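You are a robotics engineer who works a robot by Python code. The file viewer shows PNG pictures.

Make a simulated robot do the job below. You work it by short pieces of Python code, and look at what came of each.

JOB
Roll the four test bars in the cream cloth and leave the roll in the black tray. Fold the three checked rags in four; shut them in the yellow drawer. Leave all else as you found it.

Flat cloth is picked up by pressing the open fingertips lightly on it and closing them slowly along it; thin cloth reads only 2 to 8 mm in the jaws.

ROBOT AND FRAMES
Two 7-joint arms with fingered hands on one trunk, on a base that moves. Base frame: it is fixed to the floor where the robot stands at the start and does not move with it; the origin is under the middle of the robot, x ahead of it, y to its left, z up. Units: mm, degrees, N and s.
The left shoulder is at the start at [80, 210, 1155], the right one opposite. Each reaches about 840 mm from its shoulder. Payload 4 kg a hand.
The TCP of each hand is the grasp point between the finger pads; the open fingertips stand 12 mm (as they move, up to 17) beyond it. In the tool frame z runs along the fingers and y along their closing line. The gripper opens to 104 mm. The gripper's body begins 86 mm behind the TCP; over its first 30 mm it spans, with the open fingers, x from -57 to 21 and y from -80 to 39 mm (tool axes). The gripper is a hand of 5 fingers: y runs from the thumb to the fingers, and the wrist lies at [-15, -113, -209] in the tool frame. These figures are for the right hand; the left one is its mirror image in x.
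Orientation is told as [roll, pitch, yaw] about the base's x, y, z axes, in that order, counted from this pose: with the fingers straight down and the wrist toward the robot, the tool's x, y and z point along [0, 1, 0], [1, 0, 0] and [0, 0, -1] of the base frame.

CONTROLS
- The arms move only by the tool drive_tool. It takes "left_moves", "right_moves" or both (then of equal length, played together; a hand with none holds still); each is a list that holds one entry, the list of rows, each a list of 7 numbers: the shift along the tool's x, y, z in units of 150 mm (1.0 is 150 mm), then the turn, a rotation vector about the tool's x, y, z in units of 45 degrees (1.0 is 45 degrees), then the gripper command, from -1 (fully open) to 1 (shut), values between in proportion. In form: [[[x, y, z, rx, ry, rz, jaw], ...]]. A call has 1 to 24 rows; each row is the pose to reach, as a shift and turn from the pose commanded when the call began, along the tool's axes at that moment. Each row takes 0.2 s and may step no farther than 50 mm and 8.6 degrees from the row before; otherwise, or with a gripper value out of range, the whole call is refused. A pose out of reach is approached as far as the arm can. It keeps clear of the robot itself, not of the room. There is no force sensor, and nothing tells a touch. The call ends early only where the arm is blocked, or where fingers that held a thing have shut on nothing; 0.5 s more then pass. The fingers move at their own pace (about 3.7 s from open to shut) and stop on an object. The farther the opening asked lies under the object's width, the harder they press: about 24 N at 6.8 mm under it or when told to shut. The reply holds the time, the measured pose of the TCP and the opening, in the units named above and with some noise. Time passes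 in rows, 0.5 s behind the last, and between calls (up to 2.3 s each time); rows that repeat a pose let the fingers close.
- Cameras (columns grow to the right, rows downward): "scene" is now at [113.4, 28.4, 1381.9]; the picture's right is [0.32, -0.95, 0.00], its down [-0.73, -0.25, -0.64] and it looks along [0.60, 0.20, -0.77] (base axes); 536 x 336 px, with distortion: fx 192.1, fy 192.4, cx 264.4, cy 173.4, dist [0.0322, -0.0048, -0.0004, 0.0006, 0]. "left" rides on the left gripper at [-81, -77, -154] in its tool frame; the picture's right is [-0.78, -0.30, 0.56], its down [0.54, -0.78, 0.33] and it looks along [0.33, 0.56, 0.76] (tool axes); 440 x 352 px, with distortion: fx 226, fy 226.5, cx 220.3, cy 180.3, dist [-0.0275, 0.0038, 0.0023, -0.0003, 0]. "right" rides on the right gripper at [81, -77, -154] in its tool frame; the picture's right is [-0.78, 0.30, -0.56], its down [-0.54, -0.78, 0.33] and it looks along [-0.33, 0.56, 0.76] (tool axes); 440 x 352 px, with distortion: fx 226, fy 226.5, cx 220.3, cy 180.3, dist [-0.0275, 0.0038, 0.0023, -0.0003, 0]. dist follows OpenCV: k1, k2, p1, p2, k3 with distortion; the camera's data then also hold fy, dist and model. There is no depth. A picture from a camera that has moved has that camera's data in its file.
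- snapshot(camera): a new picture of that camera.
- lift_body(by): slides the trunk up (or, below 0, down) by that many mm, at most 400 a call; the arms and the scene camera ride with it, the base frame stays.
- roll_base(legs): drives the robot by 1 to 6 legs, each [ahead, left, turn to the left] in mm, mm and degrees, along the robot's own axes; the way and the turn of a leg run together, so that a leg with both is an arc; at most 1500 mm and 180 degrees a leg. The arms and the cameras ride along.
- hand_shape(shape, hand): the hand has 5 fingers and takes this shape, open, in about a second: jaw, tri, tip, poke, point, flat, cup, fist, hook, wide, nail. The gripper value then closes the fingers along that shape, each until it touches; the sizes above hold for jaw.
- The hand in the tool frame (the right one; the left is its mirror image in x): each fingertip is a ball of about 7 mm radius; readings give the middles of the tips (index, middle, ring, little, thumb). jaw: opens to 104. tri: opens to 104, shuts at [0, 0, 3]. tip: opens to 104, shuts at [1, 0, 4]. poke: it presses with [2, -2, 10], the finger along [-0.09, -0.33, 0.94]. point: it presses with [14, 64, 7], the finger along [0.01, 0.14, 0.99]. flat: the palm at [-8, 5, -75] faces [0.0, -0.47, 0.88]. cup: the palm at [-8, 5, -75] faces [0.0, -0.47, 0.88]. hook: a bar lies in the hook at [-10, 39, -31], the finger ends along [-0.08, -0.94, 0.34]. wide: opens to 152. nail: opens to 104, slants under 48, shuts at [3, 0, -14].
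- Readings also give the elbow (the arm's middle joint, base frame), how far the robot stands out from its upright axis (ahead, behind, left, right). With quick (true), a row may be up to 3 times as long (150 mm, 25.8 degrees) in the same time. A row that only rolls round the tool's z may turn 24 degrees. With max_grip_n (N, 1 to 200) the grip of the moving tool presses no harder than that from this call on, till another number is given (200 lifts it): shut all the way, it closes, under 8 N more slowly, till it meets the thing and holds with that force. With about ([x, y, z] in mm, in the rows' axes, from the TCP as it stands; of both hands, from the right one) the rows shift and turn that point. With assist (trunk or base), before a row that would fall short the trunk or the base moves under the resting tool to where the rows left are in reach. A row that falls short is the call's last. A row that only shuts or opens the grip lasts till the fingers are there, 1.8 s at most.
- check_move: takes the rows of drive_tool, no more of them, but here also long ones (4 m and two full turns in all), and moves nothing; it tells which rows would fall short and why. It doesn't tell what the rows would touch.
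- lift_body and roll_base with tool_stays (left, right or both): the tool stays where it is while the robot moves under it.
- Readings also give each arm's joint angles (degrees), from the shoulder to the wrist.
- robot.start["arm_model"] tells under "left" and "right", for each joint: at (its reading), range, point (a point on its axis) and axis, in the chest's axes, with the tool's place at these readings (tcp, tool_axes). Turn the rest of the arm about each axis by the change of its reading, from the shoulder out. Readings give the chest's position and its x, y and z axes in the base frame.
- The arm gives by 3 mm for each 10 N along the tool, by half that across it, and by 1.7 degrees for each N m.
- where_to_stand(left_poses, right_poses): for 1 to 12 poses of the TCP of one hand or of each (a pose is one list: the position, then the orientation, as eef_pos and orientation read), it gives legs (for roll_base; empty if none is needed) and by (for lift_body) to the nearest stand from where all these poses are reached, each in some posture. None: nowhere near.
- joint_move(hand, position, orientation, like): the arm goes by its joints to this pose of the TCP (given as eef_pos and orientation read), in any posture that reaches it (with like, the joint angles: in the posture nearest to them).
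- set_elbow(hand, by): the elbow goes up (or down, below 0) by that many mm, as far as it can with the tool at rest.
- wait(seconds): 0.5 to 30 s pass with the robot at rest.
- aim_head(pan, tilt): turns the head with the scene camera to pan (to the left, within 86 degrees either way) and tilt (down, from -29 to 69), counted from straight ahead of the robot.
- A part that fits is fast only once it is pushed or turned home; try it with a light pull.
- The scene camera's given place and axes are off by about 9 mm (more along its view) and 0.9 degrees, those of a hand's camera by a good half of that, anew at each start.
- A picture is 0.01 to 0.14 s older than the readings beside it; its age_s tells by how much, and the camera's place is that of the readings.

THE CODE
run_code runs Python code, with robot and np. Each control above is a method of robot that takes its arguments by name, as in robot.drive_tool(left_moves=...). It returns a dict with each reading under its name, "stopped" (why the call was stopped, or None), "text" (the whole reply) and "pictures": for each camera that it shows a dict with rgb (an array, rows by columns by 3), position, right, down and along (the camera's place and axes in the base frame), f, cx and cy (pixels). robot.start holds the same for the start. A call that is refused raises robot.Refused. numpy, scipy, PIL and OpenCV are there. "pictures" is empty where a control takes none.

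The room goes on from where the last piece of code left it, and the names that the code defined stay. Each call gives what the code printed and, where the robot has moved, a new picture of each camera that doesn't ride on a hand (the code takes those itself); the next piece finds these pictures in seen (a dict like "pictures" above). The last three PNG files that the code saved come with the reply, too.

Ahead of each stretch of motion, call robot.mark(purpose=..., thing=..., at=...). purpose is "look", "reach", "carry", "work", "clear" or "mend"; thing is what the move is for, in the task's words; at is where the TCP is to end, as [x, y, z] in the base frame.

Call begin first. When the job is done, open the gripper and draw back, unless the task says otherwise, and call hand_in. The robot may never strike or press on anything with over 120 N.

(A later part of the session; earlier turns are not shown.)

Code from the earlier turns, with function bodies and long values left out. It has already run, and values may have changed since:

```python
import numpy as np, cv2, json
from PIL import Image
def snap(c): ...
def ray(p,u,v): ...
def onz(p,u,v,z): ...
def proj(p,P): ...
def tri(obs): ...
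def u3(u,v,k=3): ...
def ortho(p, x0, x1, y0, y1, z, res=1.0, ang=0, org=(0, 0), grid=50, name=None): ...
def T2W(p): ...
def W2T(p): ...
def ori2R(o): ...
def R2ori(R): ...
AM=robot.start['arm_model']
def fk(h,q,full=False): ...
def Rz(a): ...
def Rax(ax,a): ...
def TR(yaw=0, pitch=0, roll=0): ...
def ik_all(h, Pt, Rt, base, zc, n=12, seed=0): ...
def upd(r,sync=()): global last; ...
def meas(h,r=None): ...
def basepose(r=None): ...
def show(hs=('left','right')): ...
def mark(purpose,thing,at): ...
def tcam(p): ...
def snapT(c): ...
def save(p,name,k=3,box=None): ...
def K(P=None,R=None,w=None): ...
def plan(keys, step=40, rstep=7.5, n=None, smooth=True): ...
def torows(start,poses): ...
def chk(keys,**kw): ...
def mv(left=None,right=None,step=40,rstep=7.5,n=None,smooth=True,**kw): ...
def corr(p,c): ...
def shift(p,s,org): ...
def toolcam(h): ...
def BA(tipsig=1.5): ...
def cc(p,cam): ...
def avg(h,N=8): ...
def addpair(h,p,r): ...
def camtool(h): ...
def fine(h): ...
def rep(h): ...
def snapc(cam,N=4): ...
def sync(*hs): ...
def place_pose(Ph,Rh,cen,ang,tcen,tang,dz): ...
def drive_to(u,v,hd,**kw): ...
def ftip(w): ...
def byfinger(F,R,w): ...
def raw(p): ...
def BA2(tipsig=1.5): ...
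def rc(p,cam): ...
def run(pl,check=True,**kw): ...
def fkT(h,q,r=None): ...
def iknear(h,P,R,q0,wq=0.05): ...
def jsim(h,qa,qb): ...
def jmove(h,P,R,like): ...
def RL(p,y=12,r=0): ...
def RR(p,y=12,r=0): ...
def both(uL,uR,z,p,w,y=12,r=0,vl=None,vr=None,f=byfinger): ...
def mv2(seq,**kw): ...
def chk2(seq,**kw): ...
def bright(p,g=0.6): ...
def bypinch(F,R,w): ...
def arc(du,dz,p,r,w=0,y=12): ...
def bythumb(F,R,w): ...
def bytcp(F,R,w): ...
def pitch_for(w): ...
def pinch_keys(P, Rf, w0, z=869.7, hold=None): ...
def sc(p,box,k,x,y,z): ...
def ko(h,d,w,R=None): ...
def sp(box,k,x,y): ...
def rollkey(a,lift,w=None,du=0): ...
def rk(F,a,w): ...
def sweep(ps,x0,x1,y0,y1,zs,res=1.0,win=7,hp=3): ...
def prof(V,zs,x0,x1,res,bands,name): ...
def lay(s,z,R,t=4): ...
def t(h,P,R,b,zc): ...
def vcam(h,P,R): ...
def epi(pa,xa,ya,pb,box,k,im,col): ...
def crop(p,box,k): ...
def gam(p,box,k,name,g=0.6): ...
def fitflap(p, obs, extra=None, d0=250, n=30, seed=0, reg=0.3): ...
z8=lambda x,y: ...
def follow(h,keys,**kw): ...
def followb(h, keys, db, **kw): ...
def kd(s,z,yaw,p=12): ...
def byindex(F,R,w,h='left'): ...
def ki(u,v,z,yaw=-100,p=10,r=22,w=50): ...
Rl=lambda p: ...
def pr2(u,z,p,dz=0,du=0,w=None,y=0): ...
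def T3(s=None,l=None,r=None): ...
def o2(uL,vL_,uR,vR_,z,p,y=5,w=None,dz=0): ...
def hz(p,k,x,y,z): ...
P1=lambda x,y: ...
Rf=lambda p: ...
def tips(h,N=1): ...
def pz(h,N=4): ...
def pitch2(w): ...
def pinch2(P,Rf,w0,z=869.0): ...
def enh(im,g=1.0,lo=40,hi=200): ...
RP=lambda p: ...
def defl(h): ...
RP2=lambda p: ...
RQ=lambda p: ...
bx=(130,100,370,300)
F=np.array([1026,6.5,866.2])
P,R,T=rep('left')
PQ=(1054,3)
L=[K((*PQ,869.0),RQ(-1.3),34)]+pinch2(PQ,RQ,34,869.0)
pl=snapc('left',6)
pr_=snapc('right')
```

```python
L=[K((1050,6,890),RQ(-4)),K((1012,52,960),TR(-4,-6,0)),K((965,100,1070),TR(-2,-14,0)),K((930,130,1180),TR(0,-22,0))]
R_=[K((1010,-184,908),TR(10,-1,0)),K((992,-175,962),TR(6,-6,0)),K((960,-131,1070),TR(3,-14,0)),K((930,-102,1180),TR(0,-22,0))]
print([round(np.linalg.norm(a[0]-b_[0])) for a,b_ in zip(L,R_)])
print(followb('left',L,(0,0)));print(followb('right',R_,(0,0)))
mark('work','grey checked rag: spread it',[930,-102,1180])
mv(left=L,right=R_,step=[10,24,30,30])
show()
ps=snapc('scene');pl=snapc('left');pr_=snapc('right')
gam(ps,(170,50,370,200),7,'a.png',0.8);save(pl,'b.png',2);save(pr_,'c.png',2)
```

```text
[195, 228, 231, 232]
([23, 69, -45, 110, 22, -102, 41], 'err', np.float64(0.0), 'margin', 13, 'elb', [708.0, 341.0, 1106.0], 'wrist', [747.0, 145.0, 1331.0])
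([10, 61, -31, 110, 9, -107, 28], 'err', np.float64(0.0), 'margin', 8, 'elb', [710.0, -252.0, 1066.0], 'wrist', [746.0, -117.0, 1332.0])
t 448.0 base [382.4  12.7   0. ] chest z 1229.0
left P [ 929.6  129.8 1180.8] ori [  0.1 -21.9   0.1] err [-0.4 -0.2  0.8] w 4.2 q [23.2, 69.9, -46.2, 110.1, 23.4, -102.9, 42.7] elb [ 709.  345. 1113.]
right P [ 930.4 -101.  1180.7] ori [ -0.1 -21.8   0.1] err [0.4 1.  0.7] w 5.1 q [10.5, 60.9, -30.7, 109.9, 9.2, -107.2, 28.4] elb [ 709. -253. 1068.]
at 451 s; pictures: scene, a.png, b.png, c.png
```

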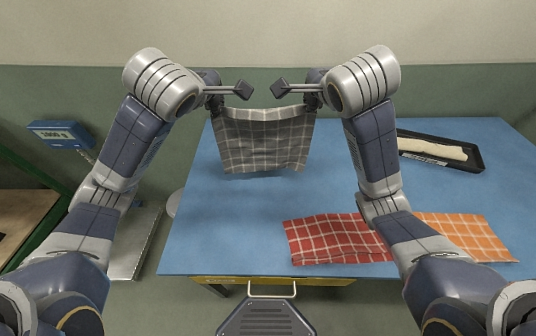

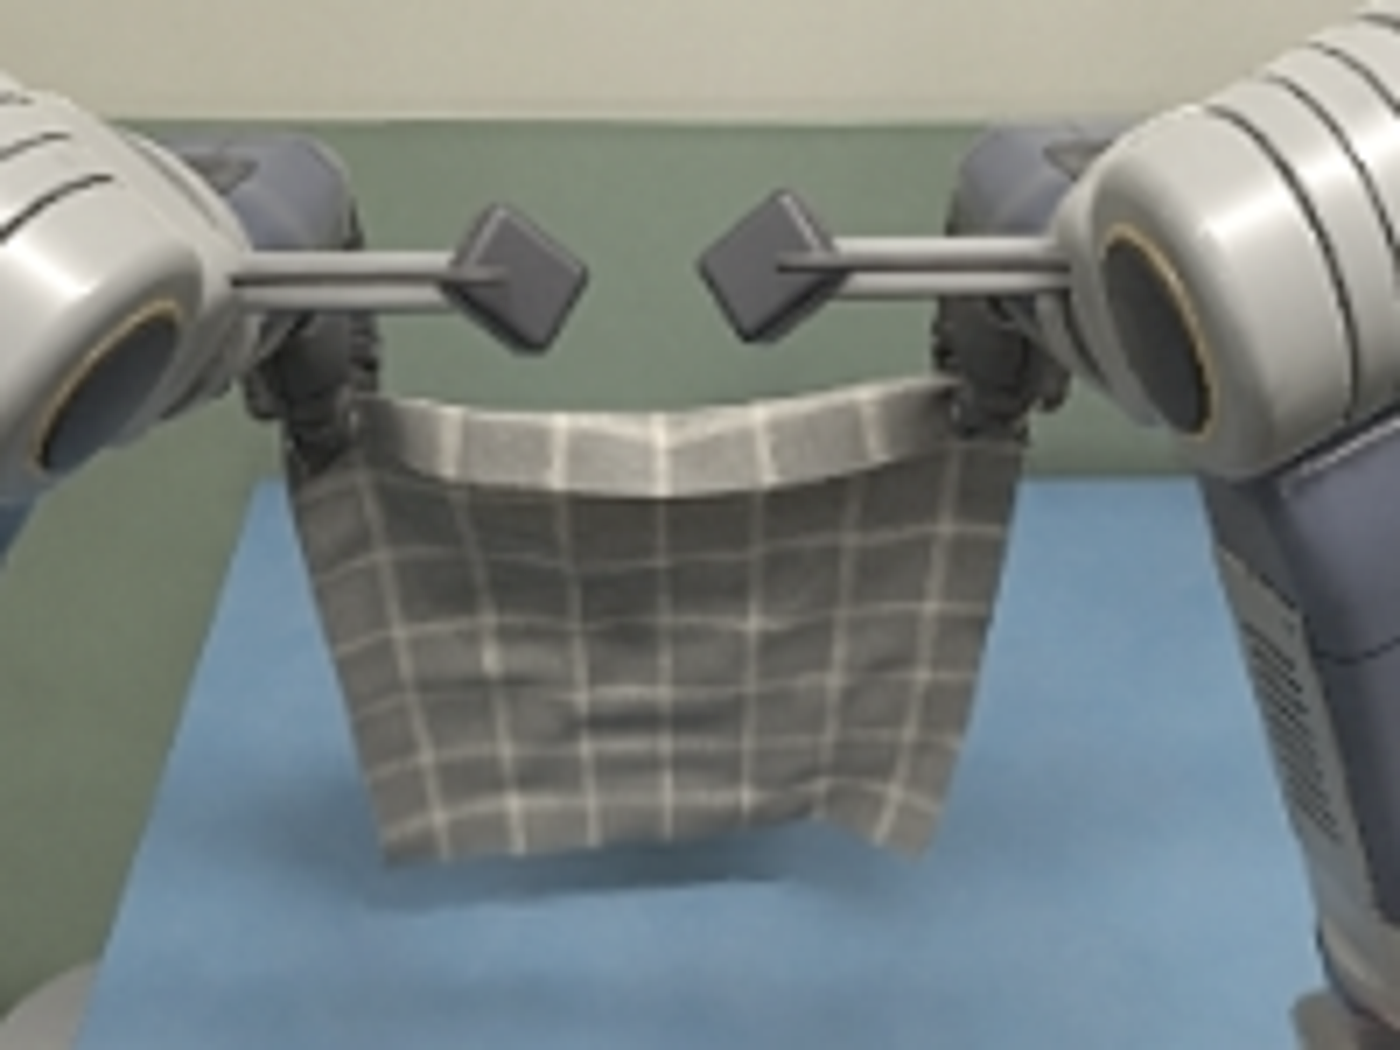

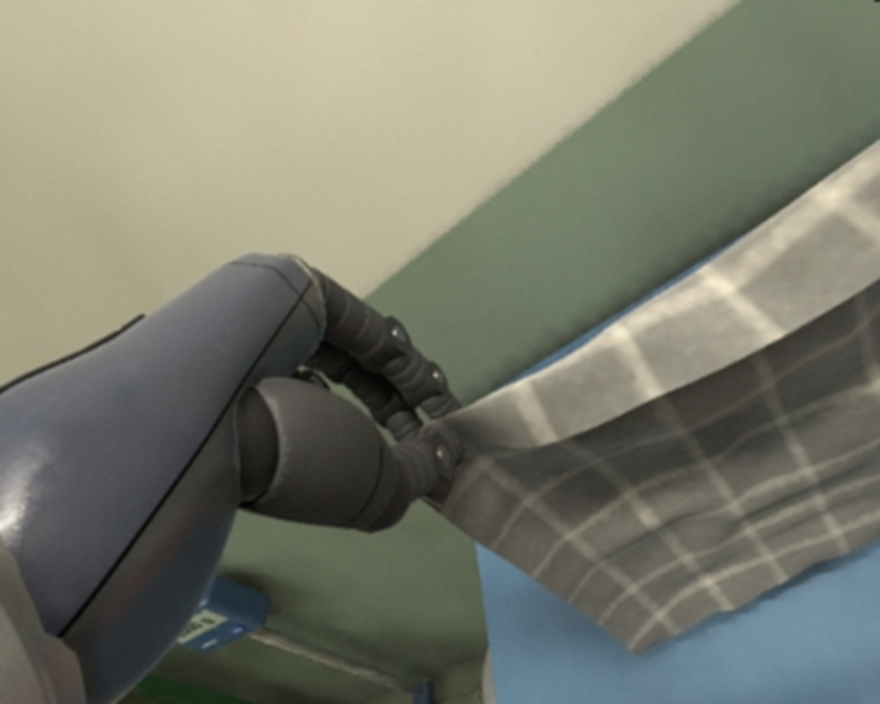

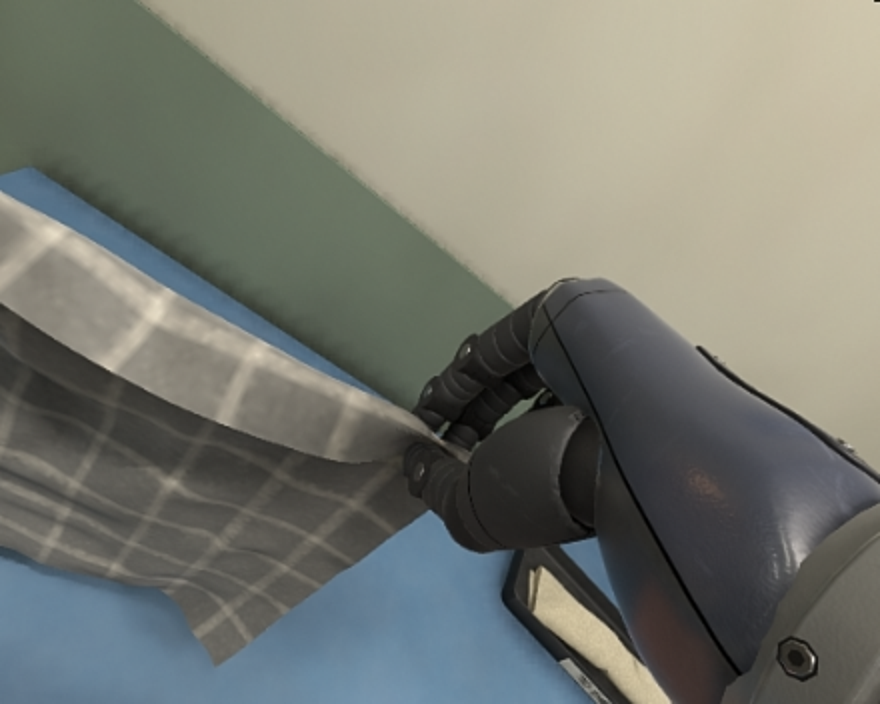

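```python
bt=np.array([180,105.]);b0=basepose()[:2];db=bt-b0
vl,vr=228,-5
pth=[(660,1150,-8),(672,1105,-5),(745,1030,-2),(820,965,0),(880,925,0)]
for h,v in(('left',vl),('right',vr)):
    ks=[K((u,v,z),TR(0,p,0)) for u,z,p in pth]
    for i in range(1,6): print(h,pth[i-1],followb(h,ks[:i],db))
```

```text
left (660, 1150, -8) ([28, 74, -49, 114, 41, -114, 51], 'err', np.float64(0.0), 'margin', 1, 'elb', [504.0, 461.0, 1134.0], 'wrist', [519.0, 243.0, 1341.0])
left (672, 1105, -5) ([30, 68, -54, 113, 38, -109, 50], 'err', np.float64(0.0), 'margin', 1, 'elb', [489.0, 464.0, 1107.0], 'wrist', [541.0, 243.0, 1303.0])
left (745, 1030, -2) ([29, 62, -60, 96, 32, -92, 44], 'err', np.float64(0.0), 'margin', 1, 'elb', [479.0, 457.0, 1082.0], 'wrist', [624.0, 243.0, 1235.0])
left (820, 965, 0) ([23, 62, -61, 74, 31, -76, 38], 'err', np.float64(0.0), 'margin', 1, 'elb', [492.0, 432.0, 1081.0], 'wrist', [707.0, 243.0, 1174.0])
left (880, 925, 0) ([15, 65, -60, 52, 33, -63, 32], 'err', np.float64(0.0), 'margin', 1, 'elb', [513.0, 399.0, 1093.0], 'wrist', [767.0, 243.0, 1134.0])
right (660, 1150, -8) ([26, 76, -51, 114, 42, -114, 55], 'err', np.float64(0.1), 'margin', 1, 'elb', [512.0, -246.0, 1143.0], 'wrist', [518.0, -20.0, 1341.0])
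right (672, 1105, -5) ([28, 70, -56, 112, 38, -109, 53], 'err', np.float64(0.1), 'margin', 1, 'elb', [498.0, -251.0, 1116.0], 'wrist', [541.0, -20.0, 1304.0])
right (745, 1030, -2) ([28, 64, -62, 95, 33, -92, 47], 'err', np.float64(0.1), 'margin', 1, 'elb', [488.0, -245.0, 1090.0], 'wrist', [624.0, -20.0, 1235.0])
right (820, 965, 0) ([22, 63, -63, 73, 32, -76, 40], 'err', np.float64(0.1), 'margin', 1, 'elb', [500.0, -220.0, 1087.0], 'wrist', [706.0, -20.0, 1174.0])
right (880, 925, 0) ([14, 66, -62, 52, 34, -63, 35], 'err', np.float64(0.1), 'margin', 1, 'elb', [519.0, -186.0, 1097.0], 'wrist', [766.0, -20.0, 1134.0])
at 451 s; pictures: none, as the robot has not moved
```

```python
pth=[(668,1142,-19),(682,1102,-14),(748,1030,-6),(820,965,-2),(880,925,0)]
for h,v in(('left',vl),('right',vr)):
    ks=[K((u,v,z),TR(0,p,0)) for u,z,p in pth]
    for i in (1,2,5): print(h,pth[i-1],followb(h,ks[:i],db))
print(AM['left']['range'])
mark('carry','grey checked rag',[728,-10,1180])
drive_to(180,105,0)
show()
```

```text
left (668, 1142, -19) ([27, 63, -49, 122, 23, -110, 46], 'err', np.float64(0.0), 'margin', 5, 'elb', [485.0, 446.0, 1081.0], 'wrist', [493.0, 243.0, 1303.0])
left (682, 1102, -14) ([28, 58, -52, 118, 22, -105, 44], 'err', np.float64(0.0), 'margin', 5, 'elb', [471.0, 446.0, 1062.0], 'wrist', [521.0, 243.0, 1278.0])
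left (880, 925, 0) ([13, 62, -53, 52, 28, -65, 29], 'err', np.float64(0.0), 'margin', 5, 'elb', [509.0, 387.0, 1079.0], 'wrist', [767.0, 243.0, 1134.0])
right (668, 1142, -19) ([14, 55, -38, 121, 10, -114, 35], 'err', np.float64(0.1), 'margin', 1, 'elb', [488.0, -176.0, 1046.0], 'wrist', [493.0, -20.0, 1303.0])
right (682, 1102, -14) ([16, 51, -40, 117, 10, -109, 34], 'err', np.float64(0.1), 'margin', 1, 'elb', [471.0, -178.0, 1027.0], 'wrist', [521.0, -20.0, 1278.0])
right (880, 925, 0) ([6, 58, -38, 52, 17, -68, 25], 'err', np.float64(0.1), 'margin', 1, 'elb', [504.0, -145.0, 1057.0], 'wrist', [766.0, -20.0, 1134.0])
[[-107.0, 107.0], [-66.0, 124.0], [-147.0, 147.0], [2.0, 147.0], [-164.0, 164.0], [-115.0, 115.0], [-172.0, 172.0]]
leg [-202.4   92.3    0. ]
t 453.3 base [179.5 102.7   0.3] chest z 1229.1
left P [ 728.7  222.8 1180.2] ori [  0.1 -21.9   0.4] err [-0.3  0.1 -0.4] w 4.2 q [23.2, 69.9, -46.3, 110.1, 23.3, -102.9, 42.8] elb [ 507.  438. 1113.]
right P [ 730.5   -6.9 1180.4] ori [ -0.1 -22.1   0.5] err [0.5 0.  0.3] w 5.1 q [10.5, 60.7, -30.9, 110.2, 9.0, -107.0, 28.5] elb [ 510. -160. 1067.]
at 455 s; pictures: scene
```

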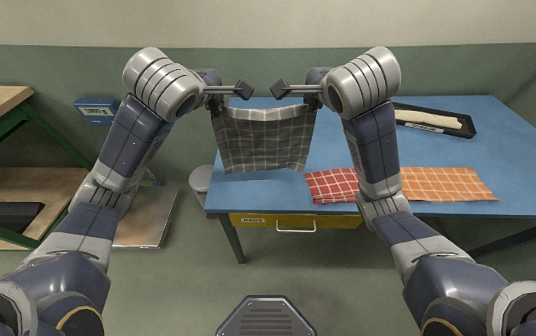

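```python
vl,vr=230,-3
pth=[(655,1140,-24),(690,1106,-16),(755,1038,-7),(825,970,-2),(893,925,0)]
L=[K((u,vl,z),TR(0,p,0)) for u,z,p in pth];R_=[K((u,vr,z),TR(0,p,0)) for u,z,p in pth]
print(followb('left',L,(0,0)));print(followb('right',R_,(0,0)))
mark('work','grey checked rag: lay it out for the first fold',[893,vr,925])
mv(left=L,right=R_,step=[20,20,24,24,22])
show()
ps=snapc('scene');pl=snapc('left');pr_=snapc('right')
gam(ps,(175,125,355,245),8,'a.png',0.8);save(pl,'b.png',2);save(pr_,'c.png',2)
```

```text
([11, 64, -52, 48, 29, -63, 27], 'err', np.float64(0.0), 'margin', 6, 'elb', [515.0, 381.0, 1086.0], 'wrist', [780.0, 245.0, 1134.0])
([5, 60, -37, 48, 17, -66, 24], 'err', np.float64(0.1), 'margin', 1, 'elb', [513.0, -139.0, 1064.0], 'wrist', [779.0, -18.0, 1134.0])
t 461.1 base [179.6 102.6   0.3] chest z 1229.0
left P [892.6 230.2 924.9] ori [ 0.  -0.2 -0.2] err [-0.4  0.2 -0.1] w 4.2 q [11.4, 63.2, -51.3, 49.5, 28.2, -63.7, 27.5] elb [ 513.  383. 1083.]
right P [893.   -3.4 925.9] ori [-0.2 -0.3  0.1] err [ 0.  -0.4  0.9] w 5.1 q [3.6, 58.2, -31.8, 49.7, 13.4, -67.1, 22.3] elb [ 508. -130. 1057.]
at 461 s; pictures: scene, a.png, b.png, c.png
```

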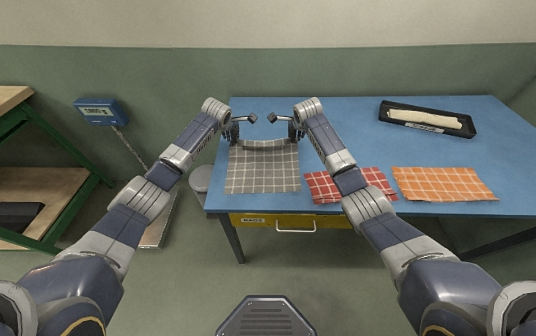

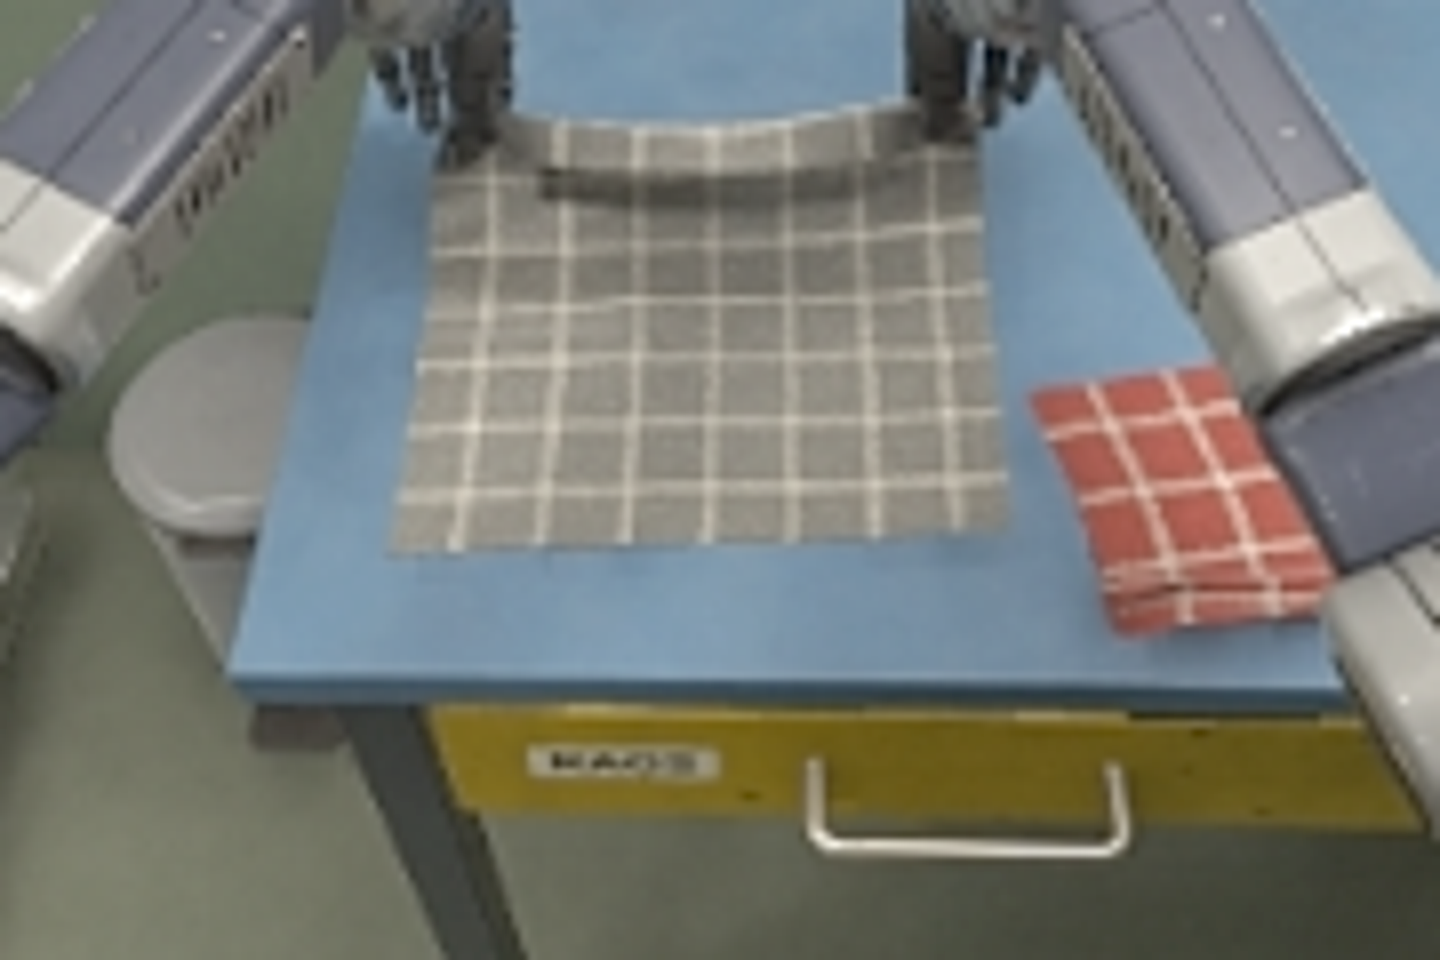

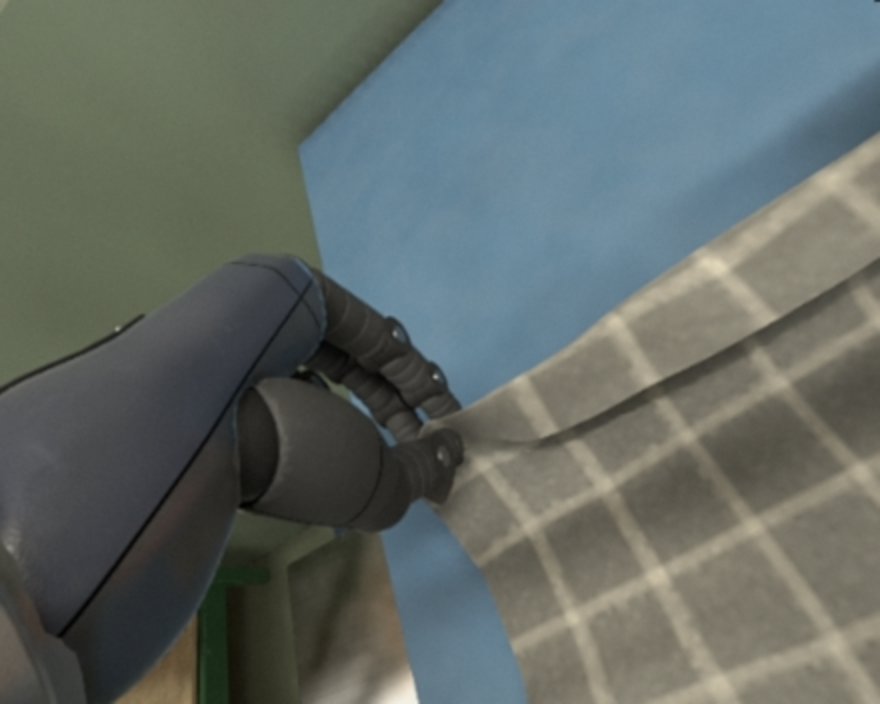

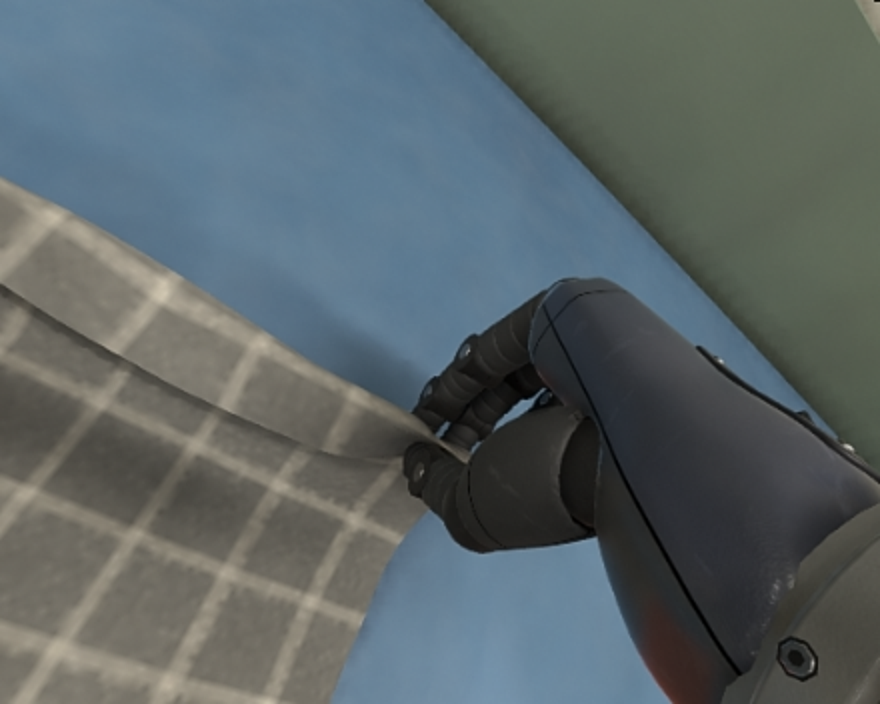

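```python
box=(175,125,355,245)
for nm,(x,y) in dict(NL=(388,553),NR=(1012,529),Nmid=(708,544),l270L=(463,491),l270R=(954,481),l230L=(472,428),l190L=(479,364),l190R=(947,351),l150L=(486,310),l150R=(942,293),l150M=(712,301)).items():
    print(nm,onz(ps,*sp(box,8,x,y),862).round(0))
print('L',[hz(pl,2,*q,863).tolist() for q in[(572,615),(657,578),(755,525)]],'R',[hz(pr_,2,*q,863).tolist() for q in[(313,600),(228,572),(134,533)]])
print('s110',tri([(pl,*P1(531,527)),(ps,*sp(box,8,491,250))]),tri([(pr_,*P1(355,522)),(ps,*sp(box,8,937,226))]))
print('s70',tri([(pl,*P1(482,466)),(ps,*sp(box,8,490,184))]))
print('hem mid',tri([(pl,*P1(750,336)),(pr_,*P1(20,298))]),'s30 mid',tri([(pl,*P1(712,266)),(pr_,*P1(55,222))]))
ps_dr1=ps
print('table edge',[onz(ps,*sp(box,8,x,y),861).round(0).tolist() for x,y in[(228,679),(700,681),(1300,688)]])
```

```text
NL [672. 260. 862.]
NR [685. -28. 862.]
Nmid [677. 113. 862.]
l270L [706. 229. 862.]
l270R [712.  -3. 862.]
l230L [743. 229. 862.]
l190L [784. 229. 862.]
l190R [792.  -7. 862.]
l150L [820. 229. 862.]
l150R [831.  -8. 862.]
l150M [826. 112. 862.]
L [[822.0, 229.0, 863.0], [822.0, 190.0, 863.0], [825.0, 149.0, 863.0]] R [[833.0, -5.0, 863.0], [830.0, 34.0, 863.0], [829.0, 73.0, 863.0]]
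s110 (array([860. , 230.2, 864.6]), [0.2, 0.2]) (array([867.9,  -6.2, 873.4]), [0.7, 0.7])
s70 (array([888.4, 231.7, 886.2]), [0.8, 0.8])
hem mid (array([859.2, 125.7, 947.3]), [0.9, 0.9]) s30 mid (array([872. , 125.6, 965.9]), [1.2, 1.2])
table edge [[609.0, 320.0, 861.0], [607.0, 115.0, 861.0], [605.0, -141.0, 861.0]]
at 461 s; pictures: none, as the robot has not moved
```

```python
def g2(u,z,p,du=9,w=None,dz=0): return K((u,229.5,z+dz),TR(2,p,0),w),K((u+du,-3,z),TR(2,p,0),w)
ks=[g2(850,922,6,3),g2(780,916,20,7),g2(715,908,30,9)]
L=[k[0] for k in ks];R_=[k[1] for k in ks]
print(followb('left',L,(0,0)));print(followb('right',R_,(0,0)))
mark('work','grey checked rag: first fold',[698,-3,874])
mv(left=L,right=R_,step=22)
show()
ps=snapc('scene');pl=snapc('left');pr_=snapc('right')
gam(ps,(205,150,325,230),12,'a.png',0.8);save(pl,'b.png',2);save(pr_,'c.png',2)
```

```text
([18, 56, -52, 69, 38, -100, 32], 'err', np.float64(0.0), 'margin', 15, 'elb', [484.0, 403.0, 1049.0], 'wrist', [721.0, 245.0, 1146.0])
([6, 51, -31, 66, 22, -104, 22], 'err', np.float64(0.0), 'margin', 11, 'elb', [484.0, -140.0, 1025.0], 'wrist', [731.0, -18.0, 1146.0])
t 463.7 base [179.6 102.6   0.3] chest z 1228.2
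left P [714.9 229.4 907.6] ori [-0.  30.1  1.8] err [-0.1 -0.1 -0.4] w 3.5 q [18.2, 55.9, -52.3, 69.6, 39.0, -100.2, 32.7] elb [ 483.  405. 1050.]
right P [724.7  -3.6 908.4] ori [ 0.1 30.2  2.2] err [ 0.7 -0.6  0.4] w 5.1 q [6.7, 50.9, -31.7, 66.3, 23.1, -104.1, 21.7] elb [ 483. -142. 1026.]
at 464 s; pictures: scene, a.png, b.png, c.png
```

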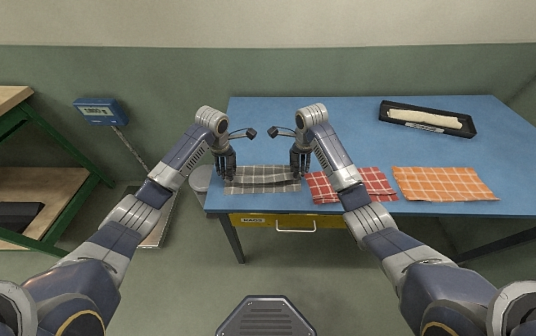

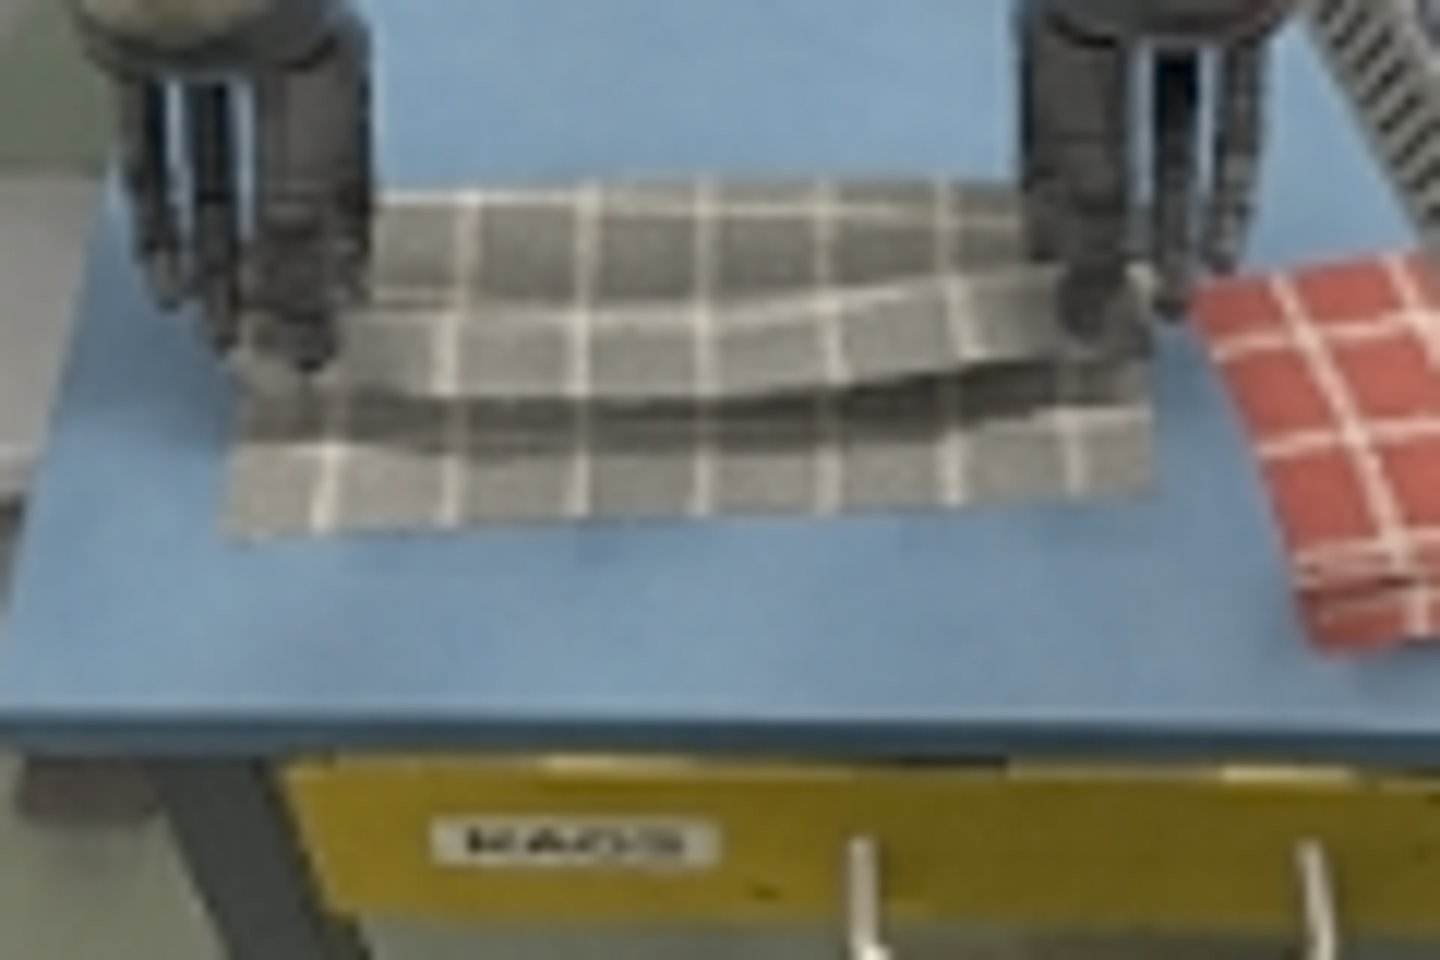

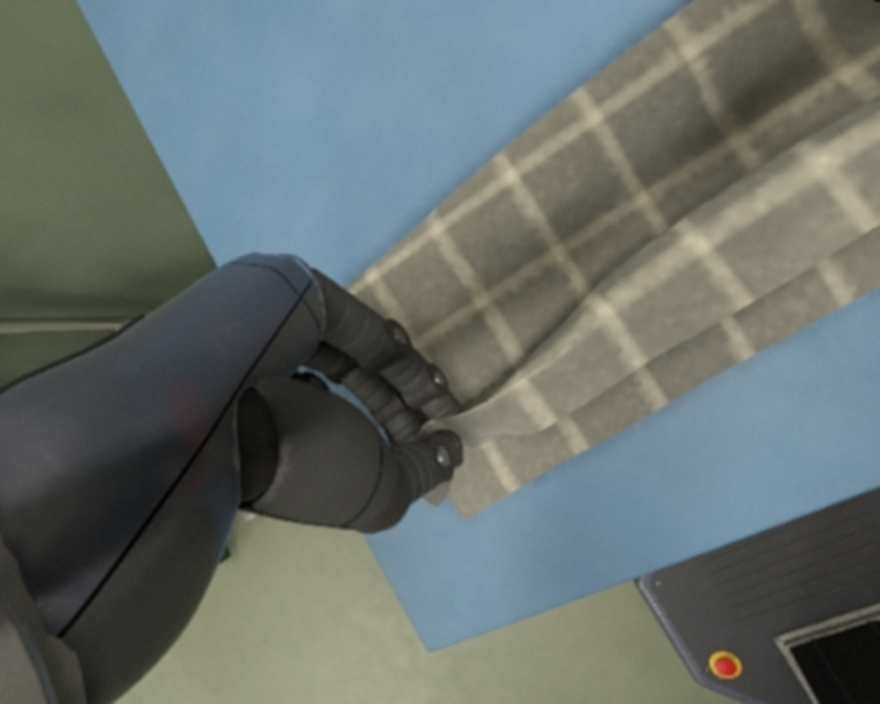

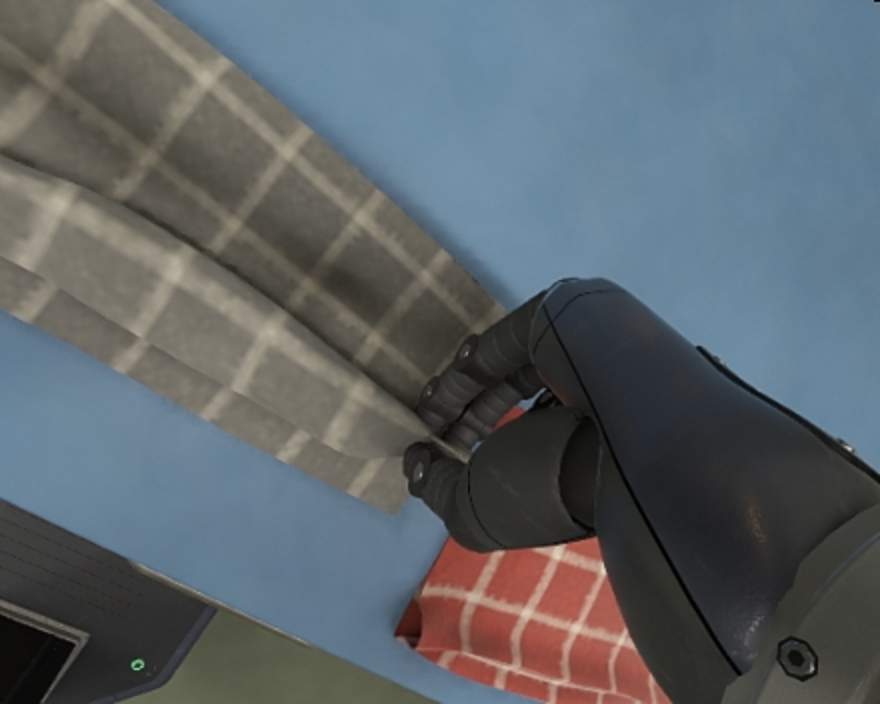

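```python
bx=(205,150,325,230)
for (x,y),(a,b_) in [((552,426),(445,396)),((645,363),(578,399)),((752,302),(703,398))]:
    print('hem L',tri([(pl,*P1(x,y)),(ps,*sp(bx,12,a,b_))]))
for (x,y),(a,b_) in [((328,445),(972,360)),((236,392),(838,384)),((140,335),(703,398))]:
    print('hem R',tri([(pr_,*P1(x,y)),(ps,*sp(bx,12,a,b_))]))
print('hem LR',tri([(pl,*P1(752,302)),(pr_,*P1(140,335))]))
print('low',[hz(pl,2,*q,862).tolist() for q in[(466,519),(513,490),(662,407),(745,358)]],[hz(pr_,2,*q,862).tolist() for q in[(393,514),(352,494),(207,417)]])
print('crease',[hz(pl,2,*q,867).tolist() for q in[(370,270),(496,154),(577,90)]],[hz(pr_,2,*q,867).tolist() for q in[(447,253),(309,124),(226,55)]])
```

```text
hem L (array([696.5, 189.1, 896.9]), [0.5, 0.5])
hem L (array([699.7, 148.6, 891.3]), [1.6, 1.6])
hem L (array([700. , 109.6, 892.7]), [2.8, 2.8])
hem R (array([704.9,  31.5, 903.7]), [0.1, 0.1])
hem R (array([702. ,  71. , 895.4]), [0.5, 0.5])
hem R (array([700.4, 110.8, 889.9]), [1.6, 1.6])
hem LR (array([701.4, 107.9, 896.8]), [0.1, 0.1])
low [[670.0, 259.0, 862.0], [673.0, 229.0, 862.0], [676.0, 150.0, 862.0], [678.0, 113.0, 862.0]] [[685.0, -28.0, 862.0], [683.0, -3.0, 862.0], [680.0, 73.0, 862.0]]
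crease [[803.0, 232.0, 867.0], [810.0, 151.0, 867.0], [810.0, 110.0, 867.0]] [[806.0, 30.0, 867.0], [810.0, 114.0, 867.0], [809.0, 154.0, 867.0]]
at 464 s; pictures: none, as the robot has not moved
```

```python
ks=[g2(698,893,31),g2(691,882,27),g2(692,876.5,10),g2(692,874,0)]
mv(left=[k[0] for k in ks],right=[k[1] for k in ks],step=12)
for h in('left','right'): rep(h)
ps=snapc('scene');pl=snapc('left');pr_=snapc('right')
gam(ps,(205,150,325,230),12,'a.png',0.8);save(pl,'b.png',2);save(pr_,'c.png',2)
```

```text
left P [692.4 229.  874.1] err [ 0.4 -0.5  0.1] roterr [ 0.2 -0.2  0. ] w 3.5 tipz [870.7 871.7 873.6 885.3 872.8] tips [[-8, 9, 3], [12, 7, 2], [27, 3, 1], [42, 5, -11], [-1, -4, 1]] chest 1228.8 t 466.1
right P [700.9  -2.6 874.5] err [-0.1  0.4  0.5] roterr [-0.2 -0.2 -0. ] w 5.1 tipz [869.9 871.2 874.4 886.6 874. ] tips [[6, 10, 5], [-11, 7, 3], [-27, 4, 0], [-42, 6, -12], [1, -4, 0]] chest 1228.8 t 466.1
at 466 s; pictures: scene, a.png, b.png, c.png
```

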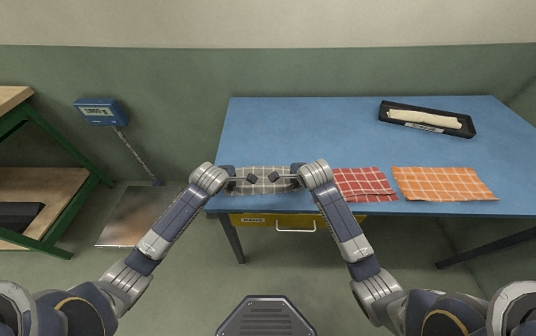

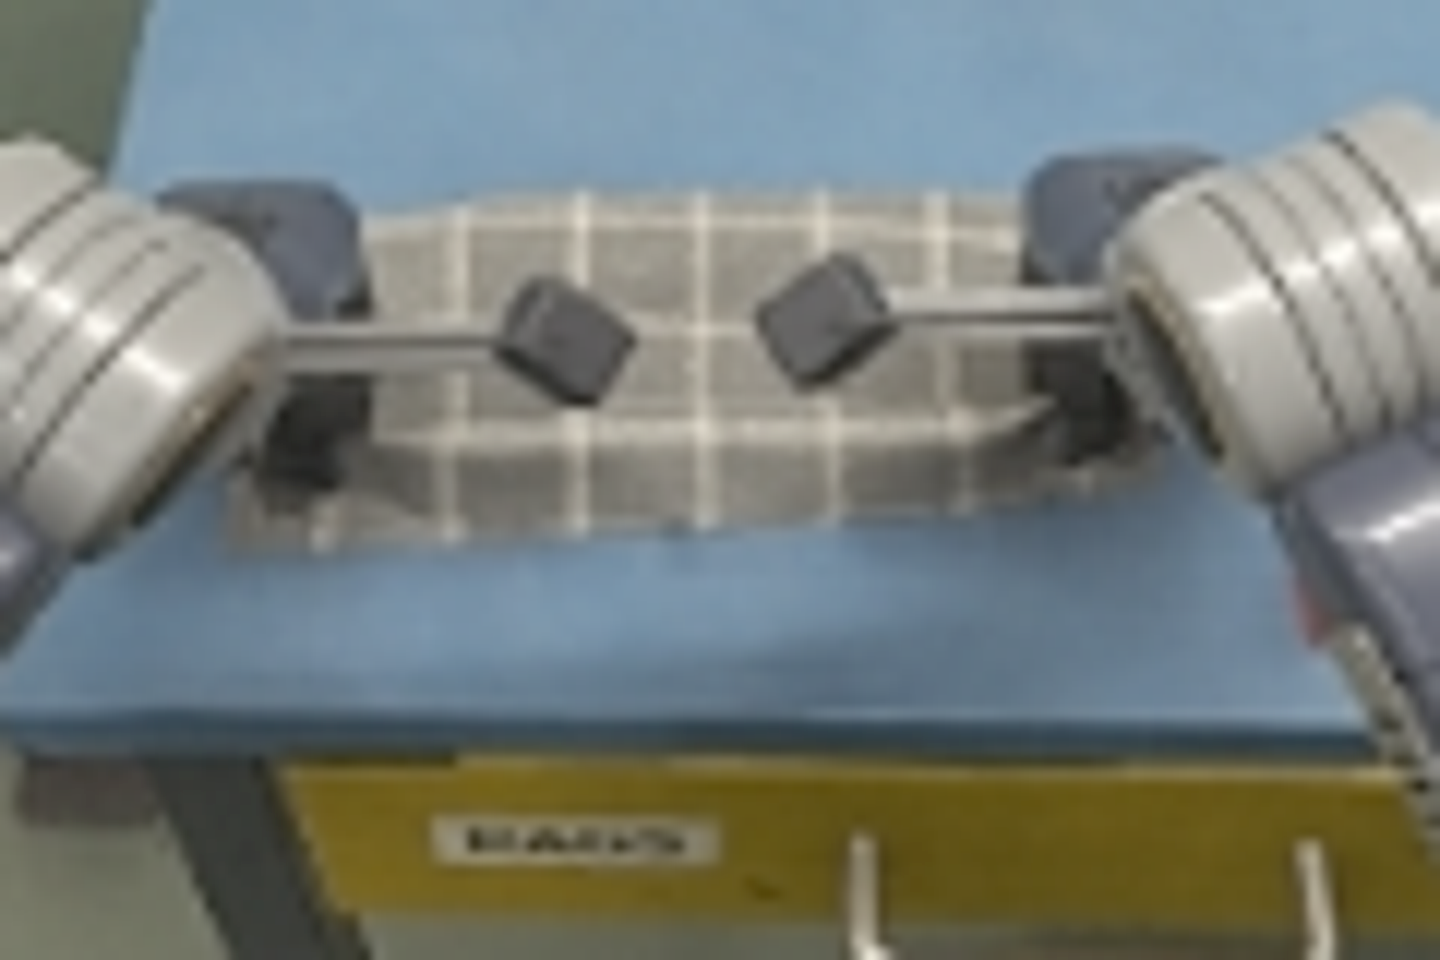

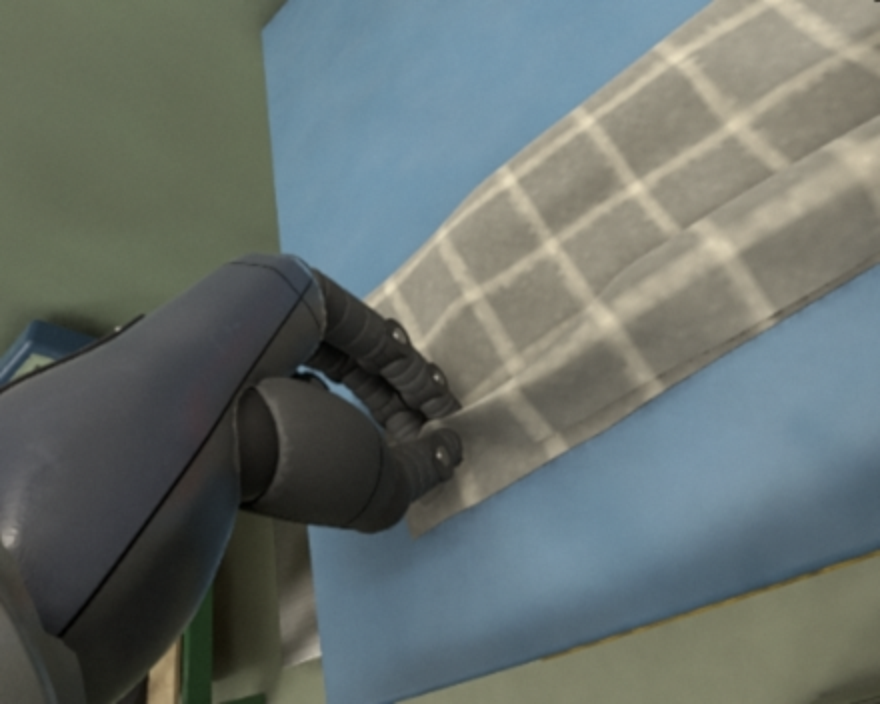

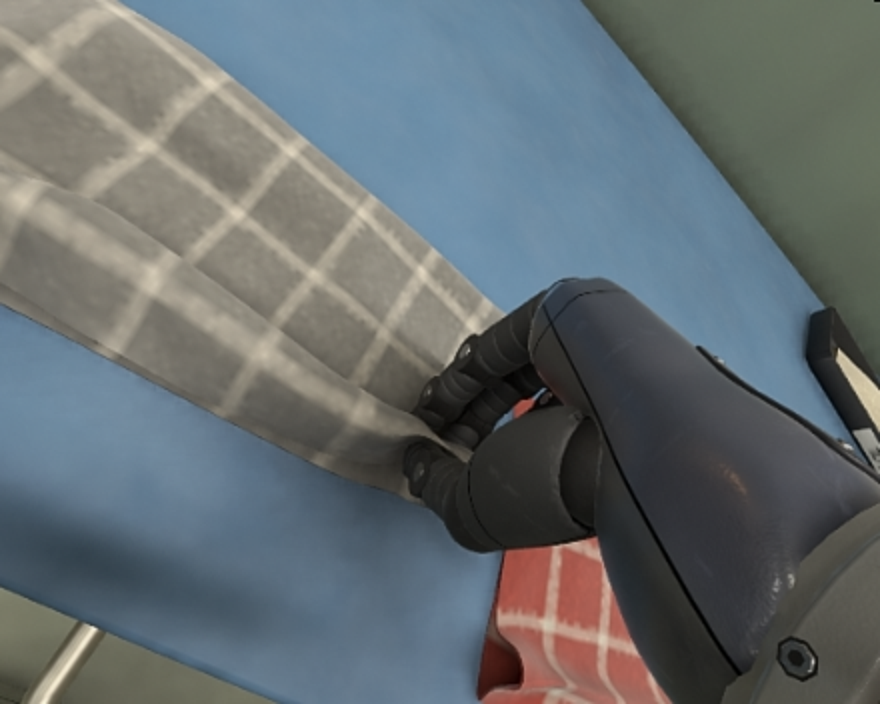

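```python
ks=[g2(692,872.2,-2,w=0)]+[g2(u,872.0,pitch2(w),w=w) for u,w in[(692,12),(695,24),(701,36),(707,48),(713,60),(719,70)]]
mv(left=[k[0] for k in ks],right=[k[1] for k in ks],n=[1,2,2,2,2,2,2],smooth=False)
for h in('left','right'): rep(h)
ps=snapc('scene');pl=snapc('left');pr_=snapc('right')
gam(ps,(205,150,325,230),12,'a.png',0.8);save(pl,'b.png',2);save(pr_,'c.png',2)
```

```text
left P [719.4 229.7 873.6] err [0.4 0.2 1.6] roterr [ 0.1 -0.  -0. ] w 45.3 tipz [869.9 871.  872.7 885.5 870.6] tips [[-6, 30, 4], [11, 31, 3], [28, 28, 1], [42, 29, -12], [0, -27, 3]] chest 1228.6 t 469.8
right P [728.3  -3.4 872.5] err [ 0.3 -0.4  0.5] roterr [ 0.2 -0.3 -0. ] w 69.1 tipz [869.2 868.7 872.6 884.8 869.1] tips [[5, 41, 4], [-11, 41, 4], [-28, 42, 0], [-42, 41, -12], [0, -43, 3]] chest 1228.6 t 469.8
at 470 s; pictures: scene, a.png, b.png, c.png
```

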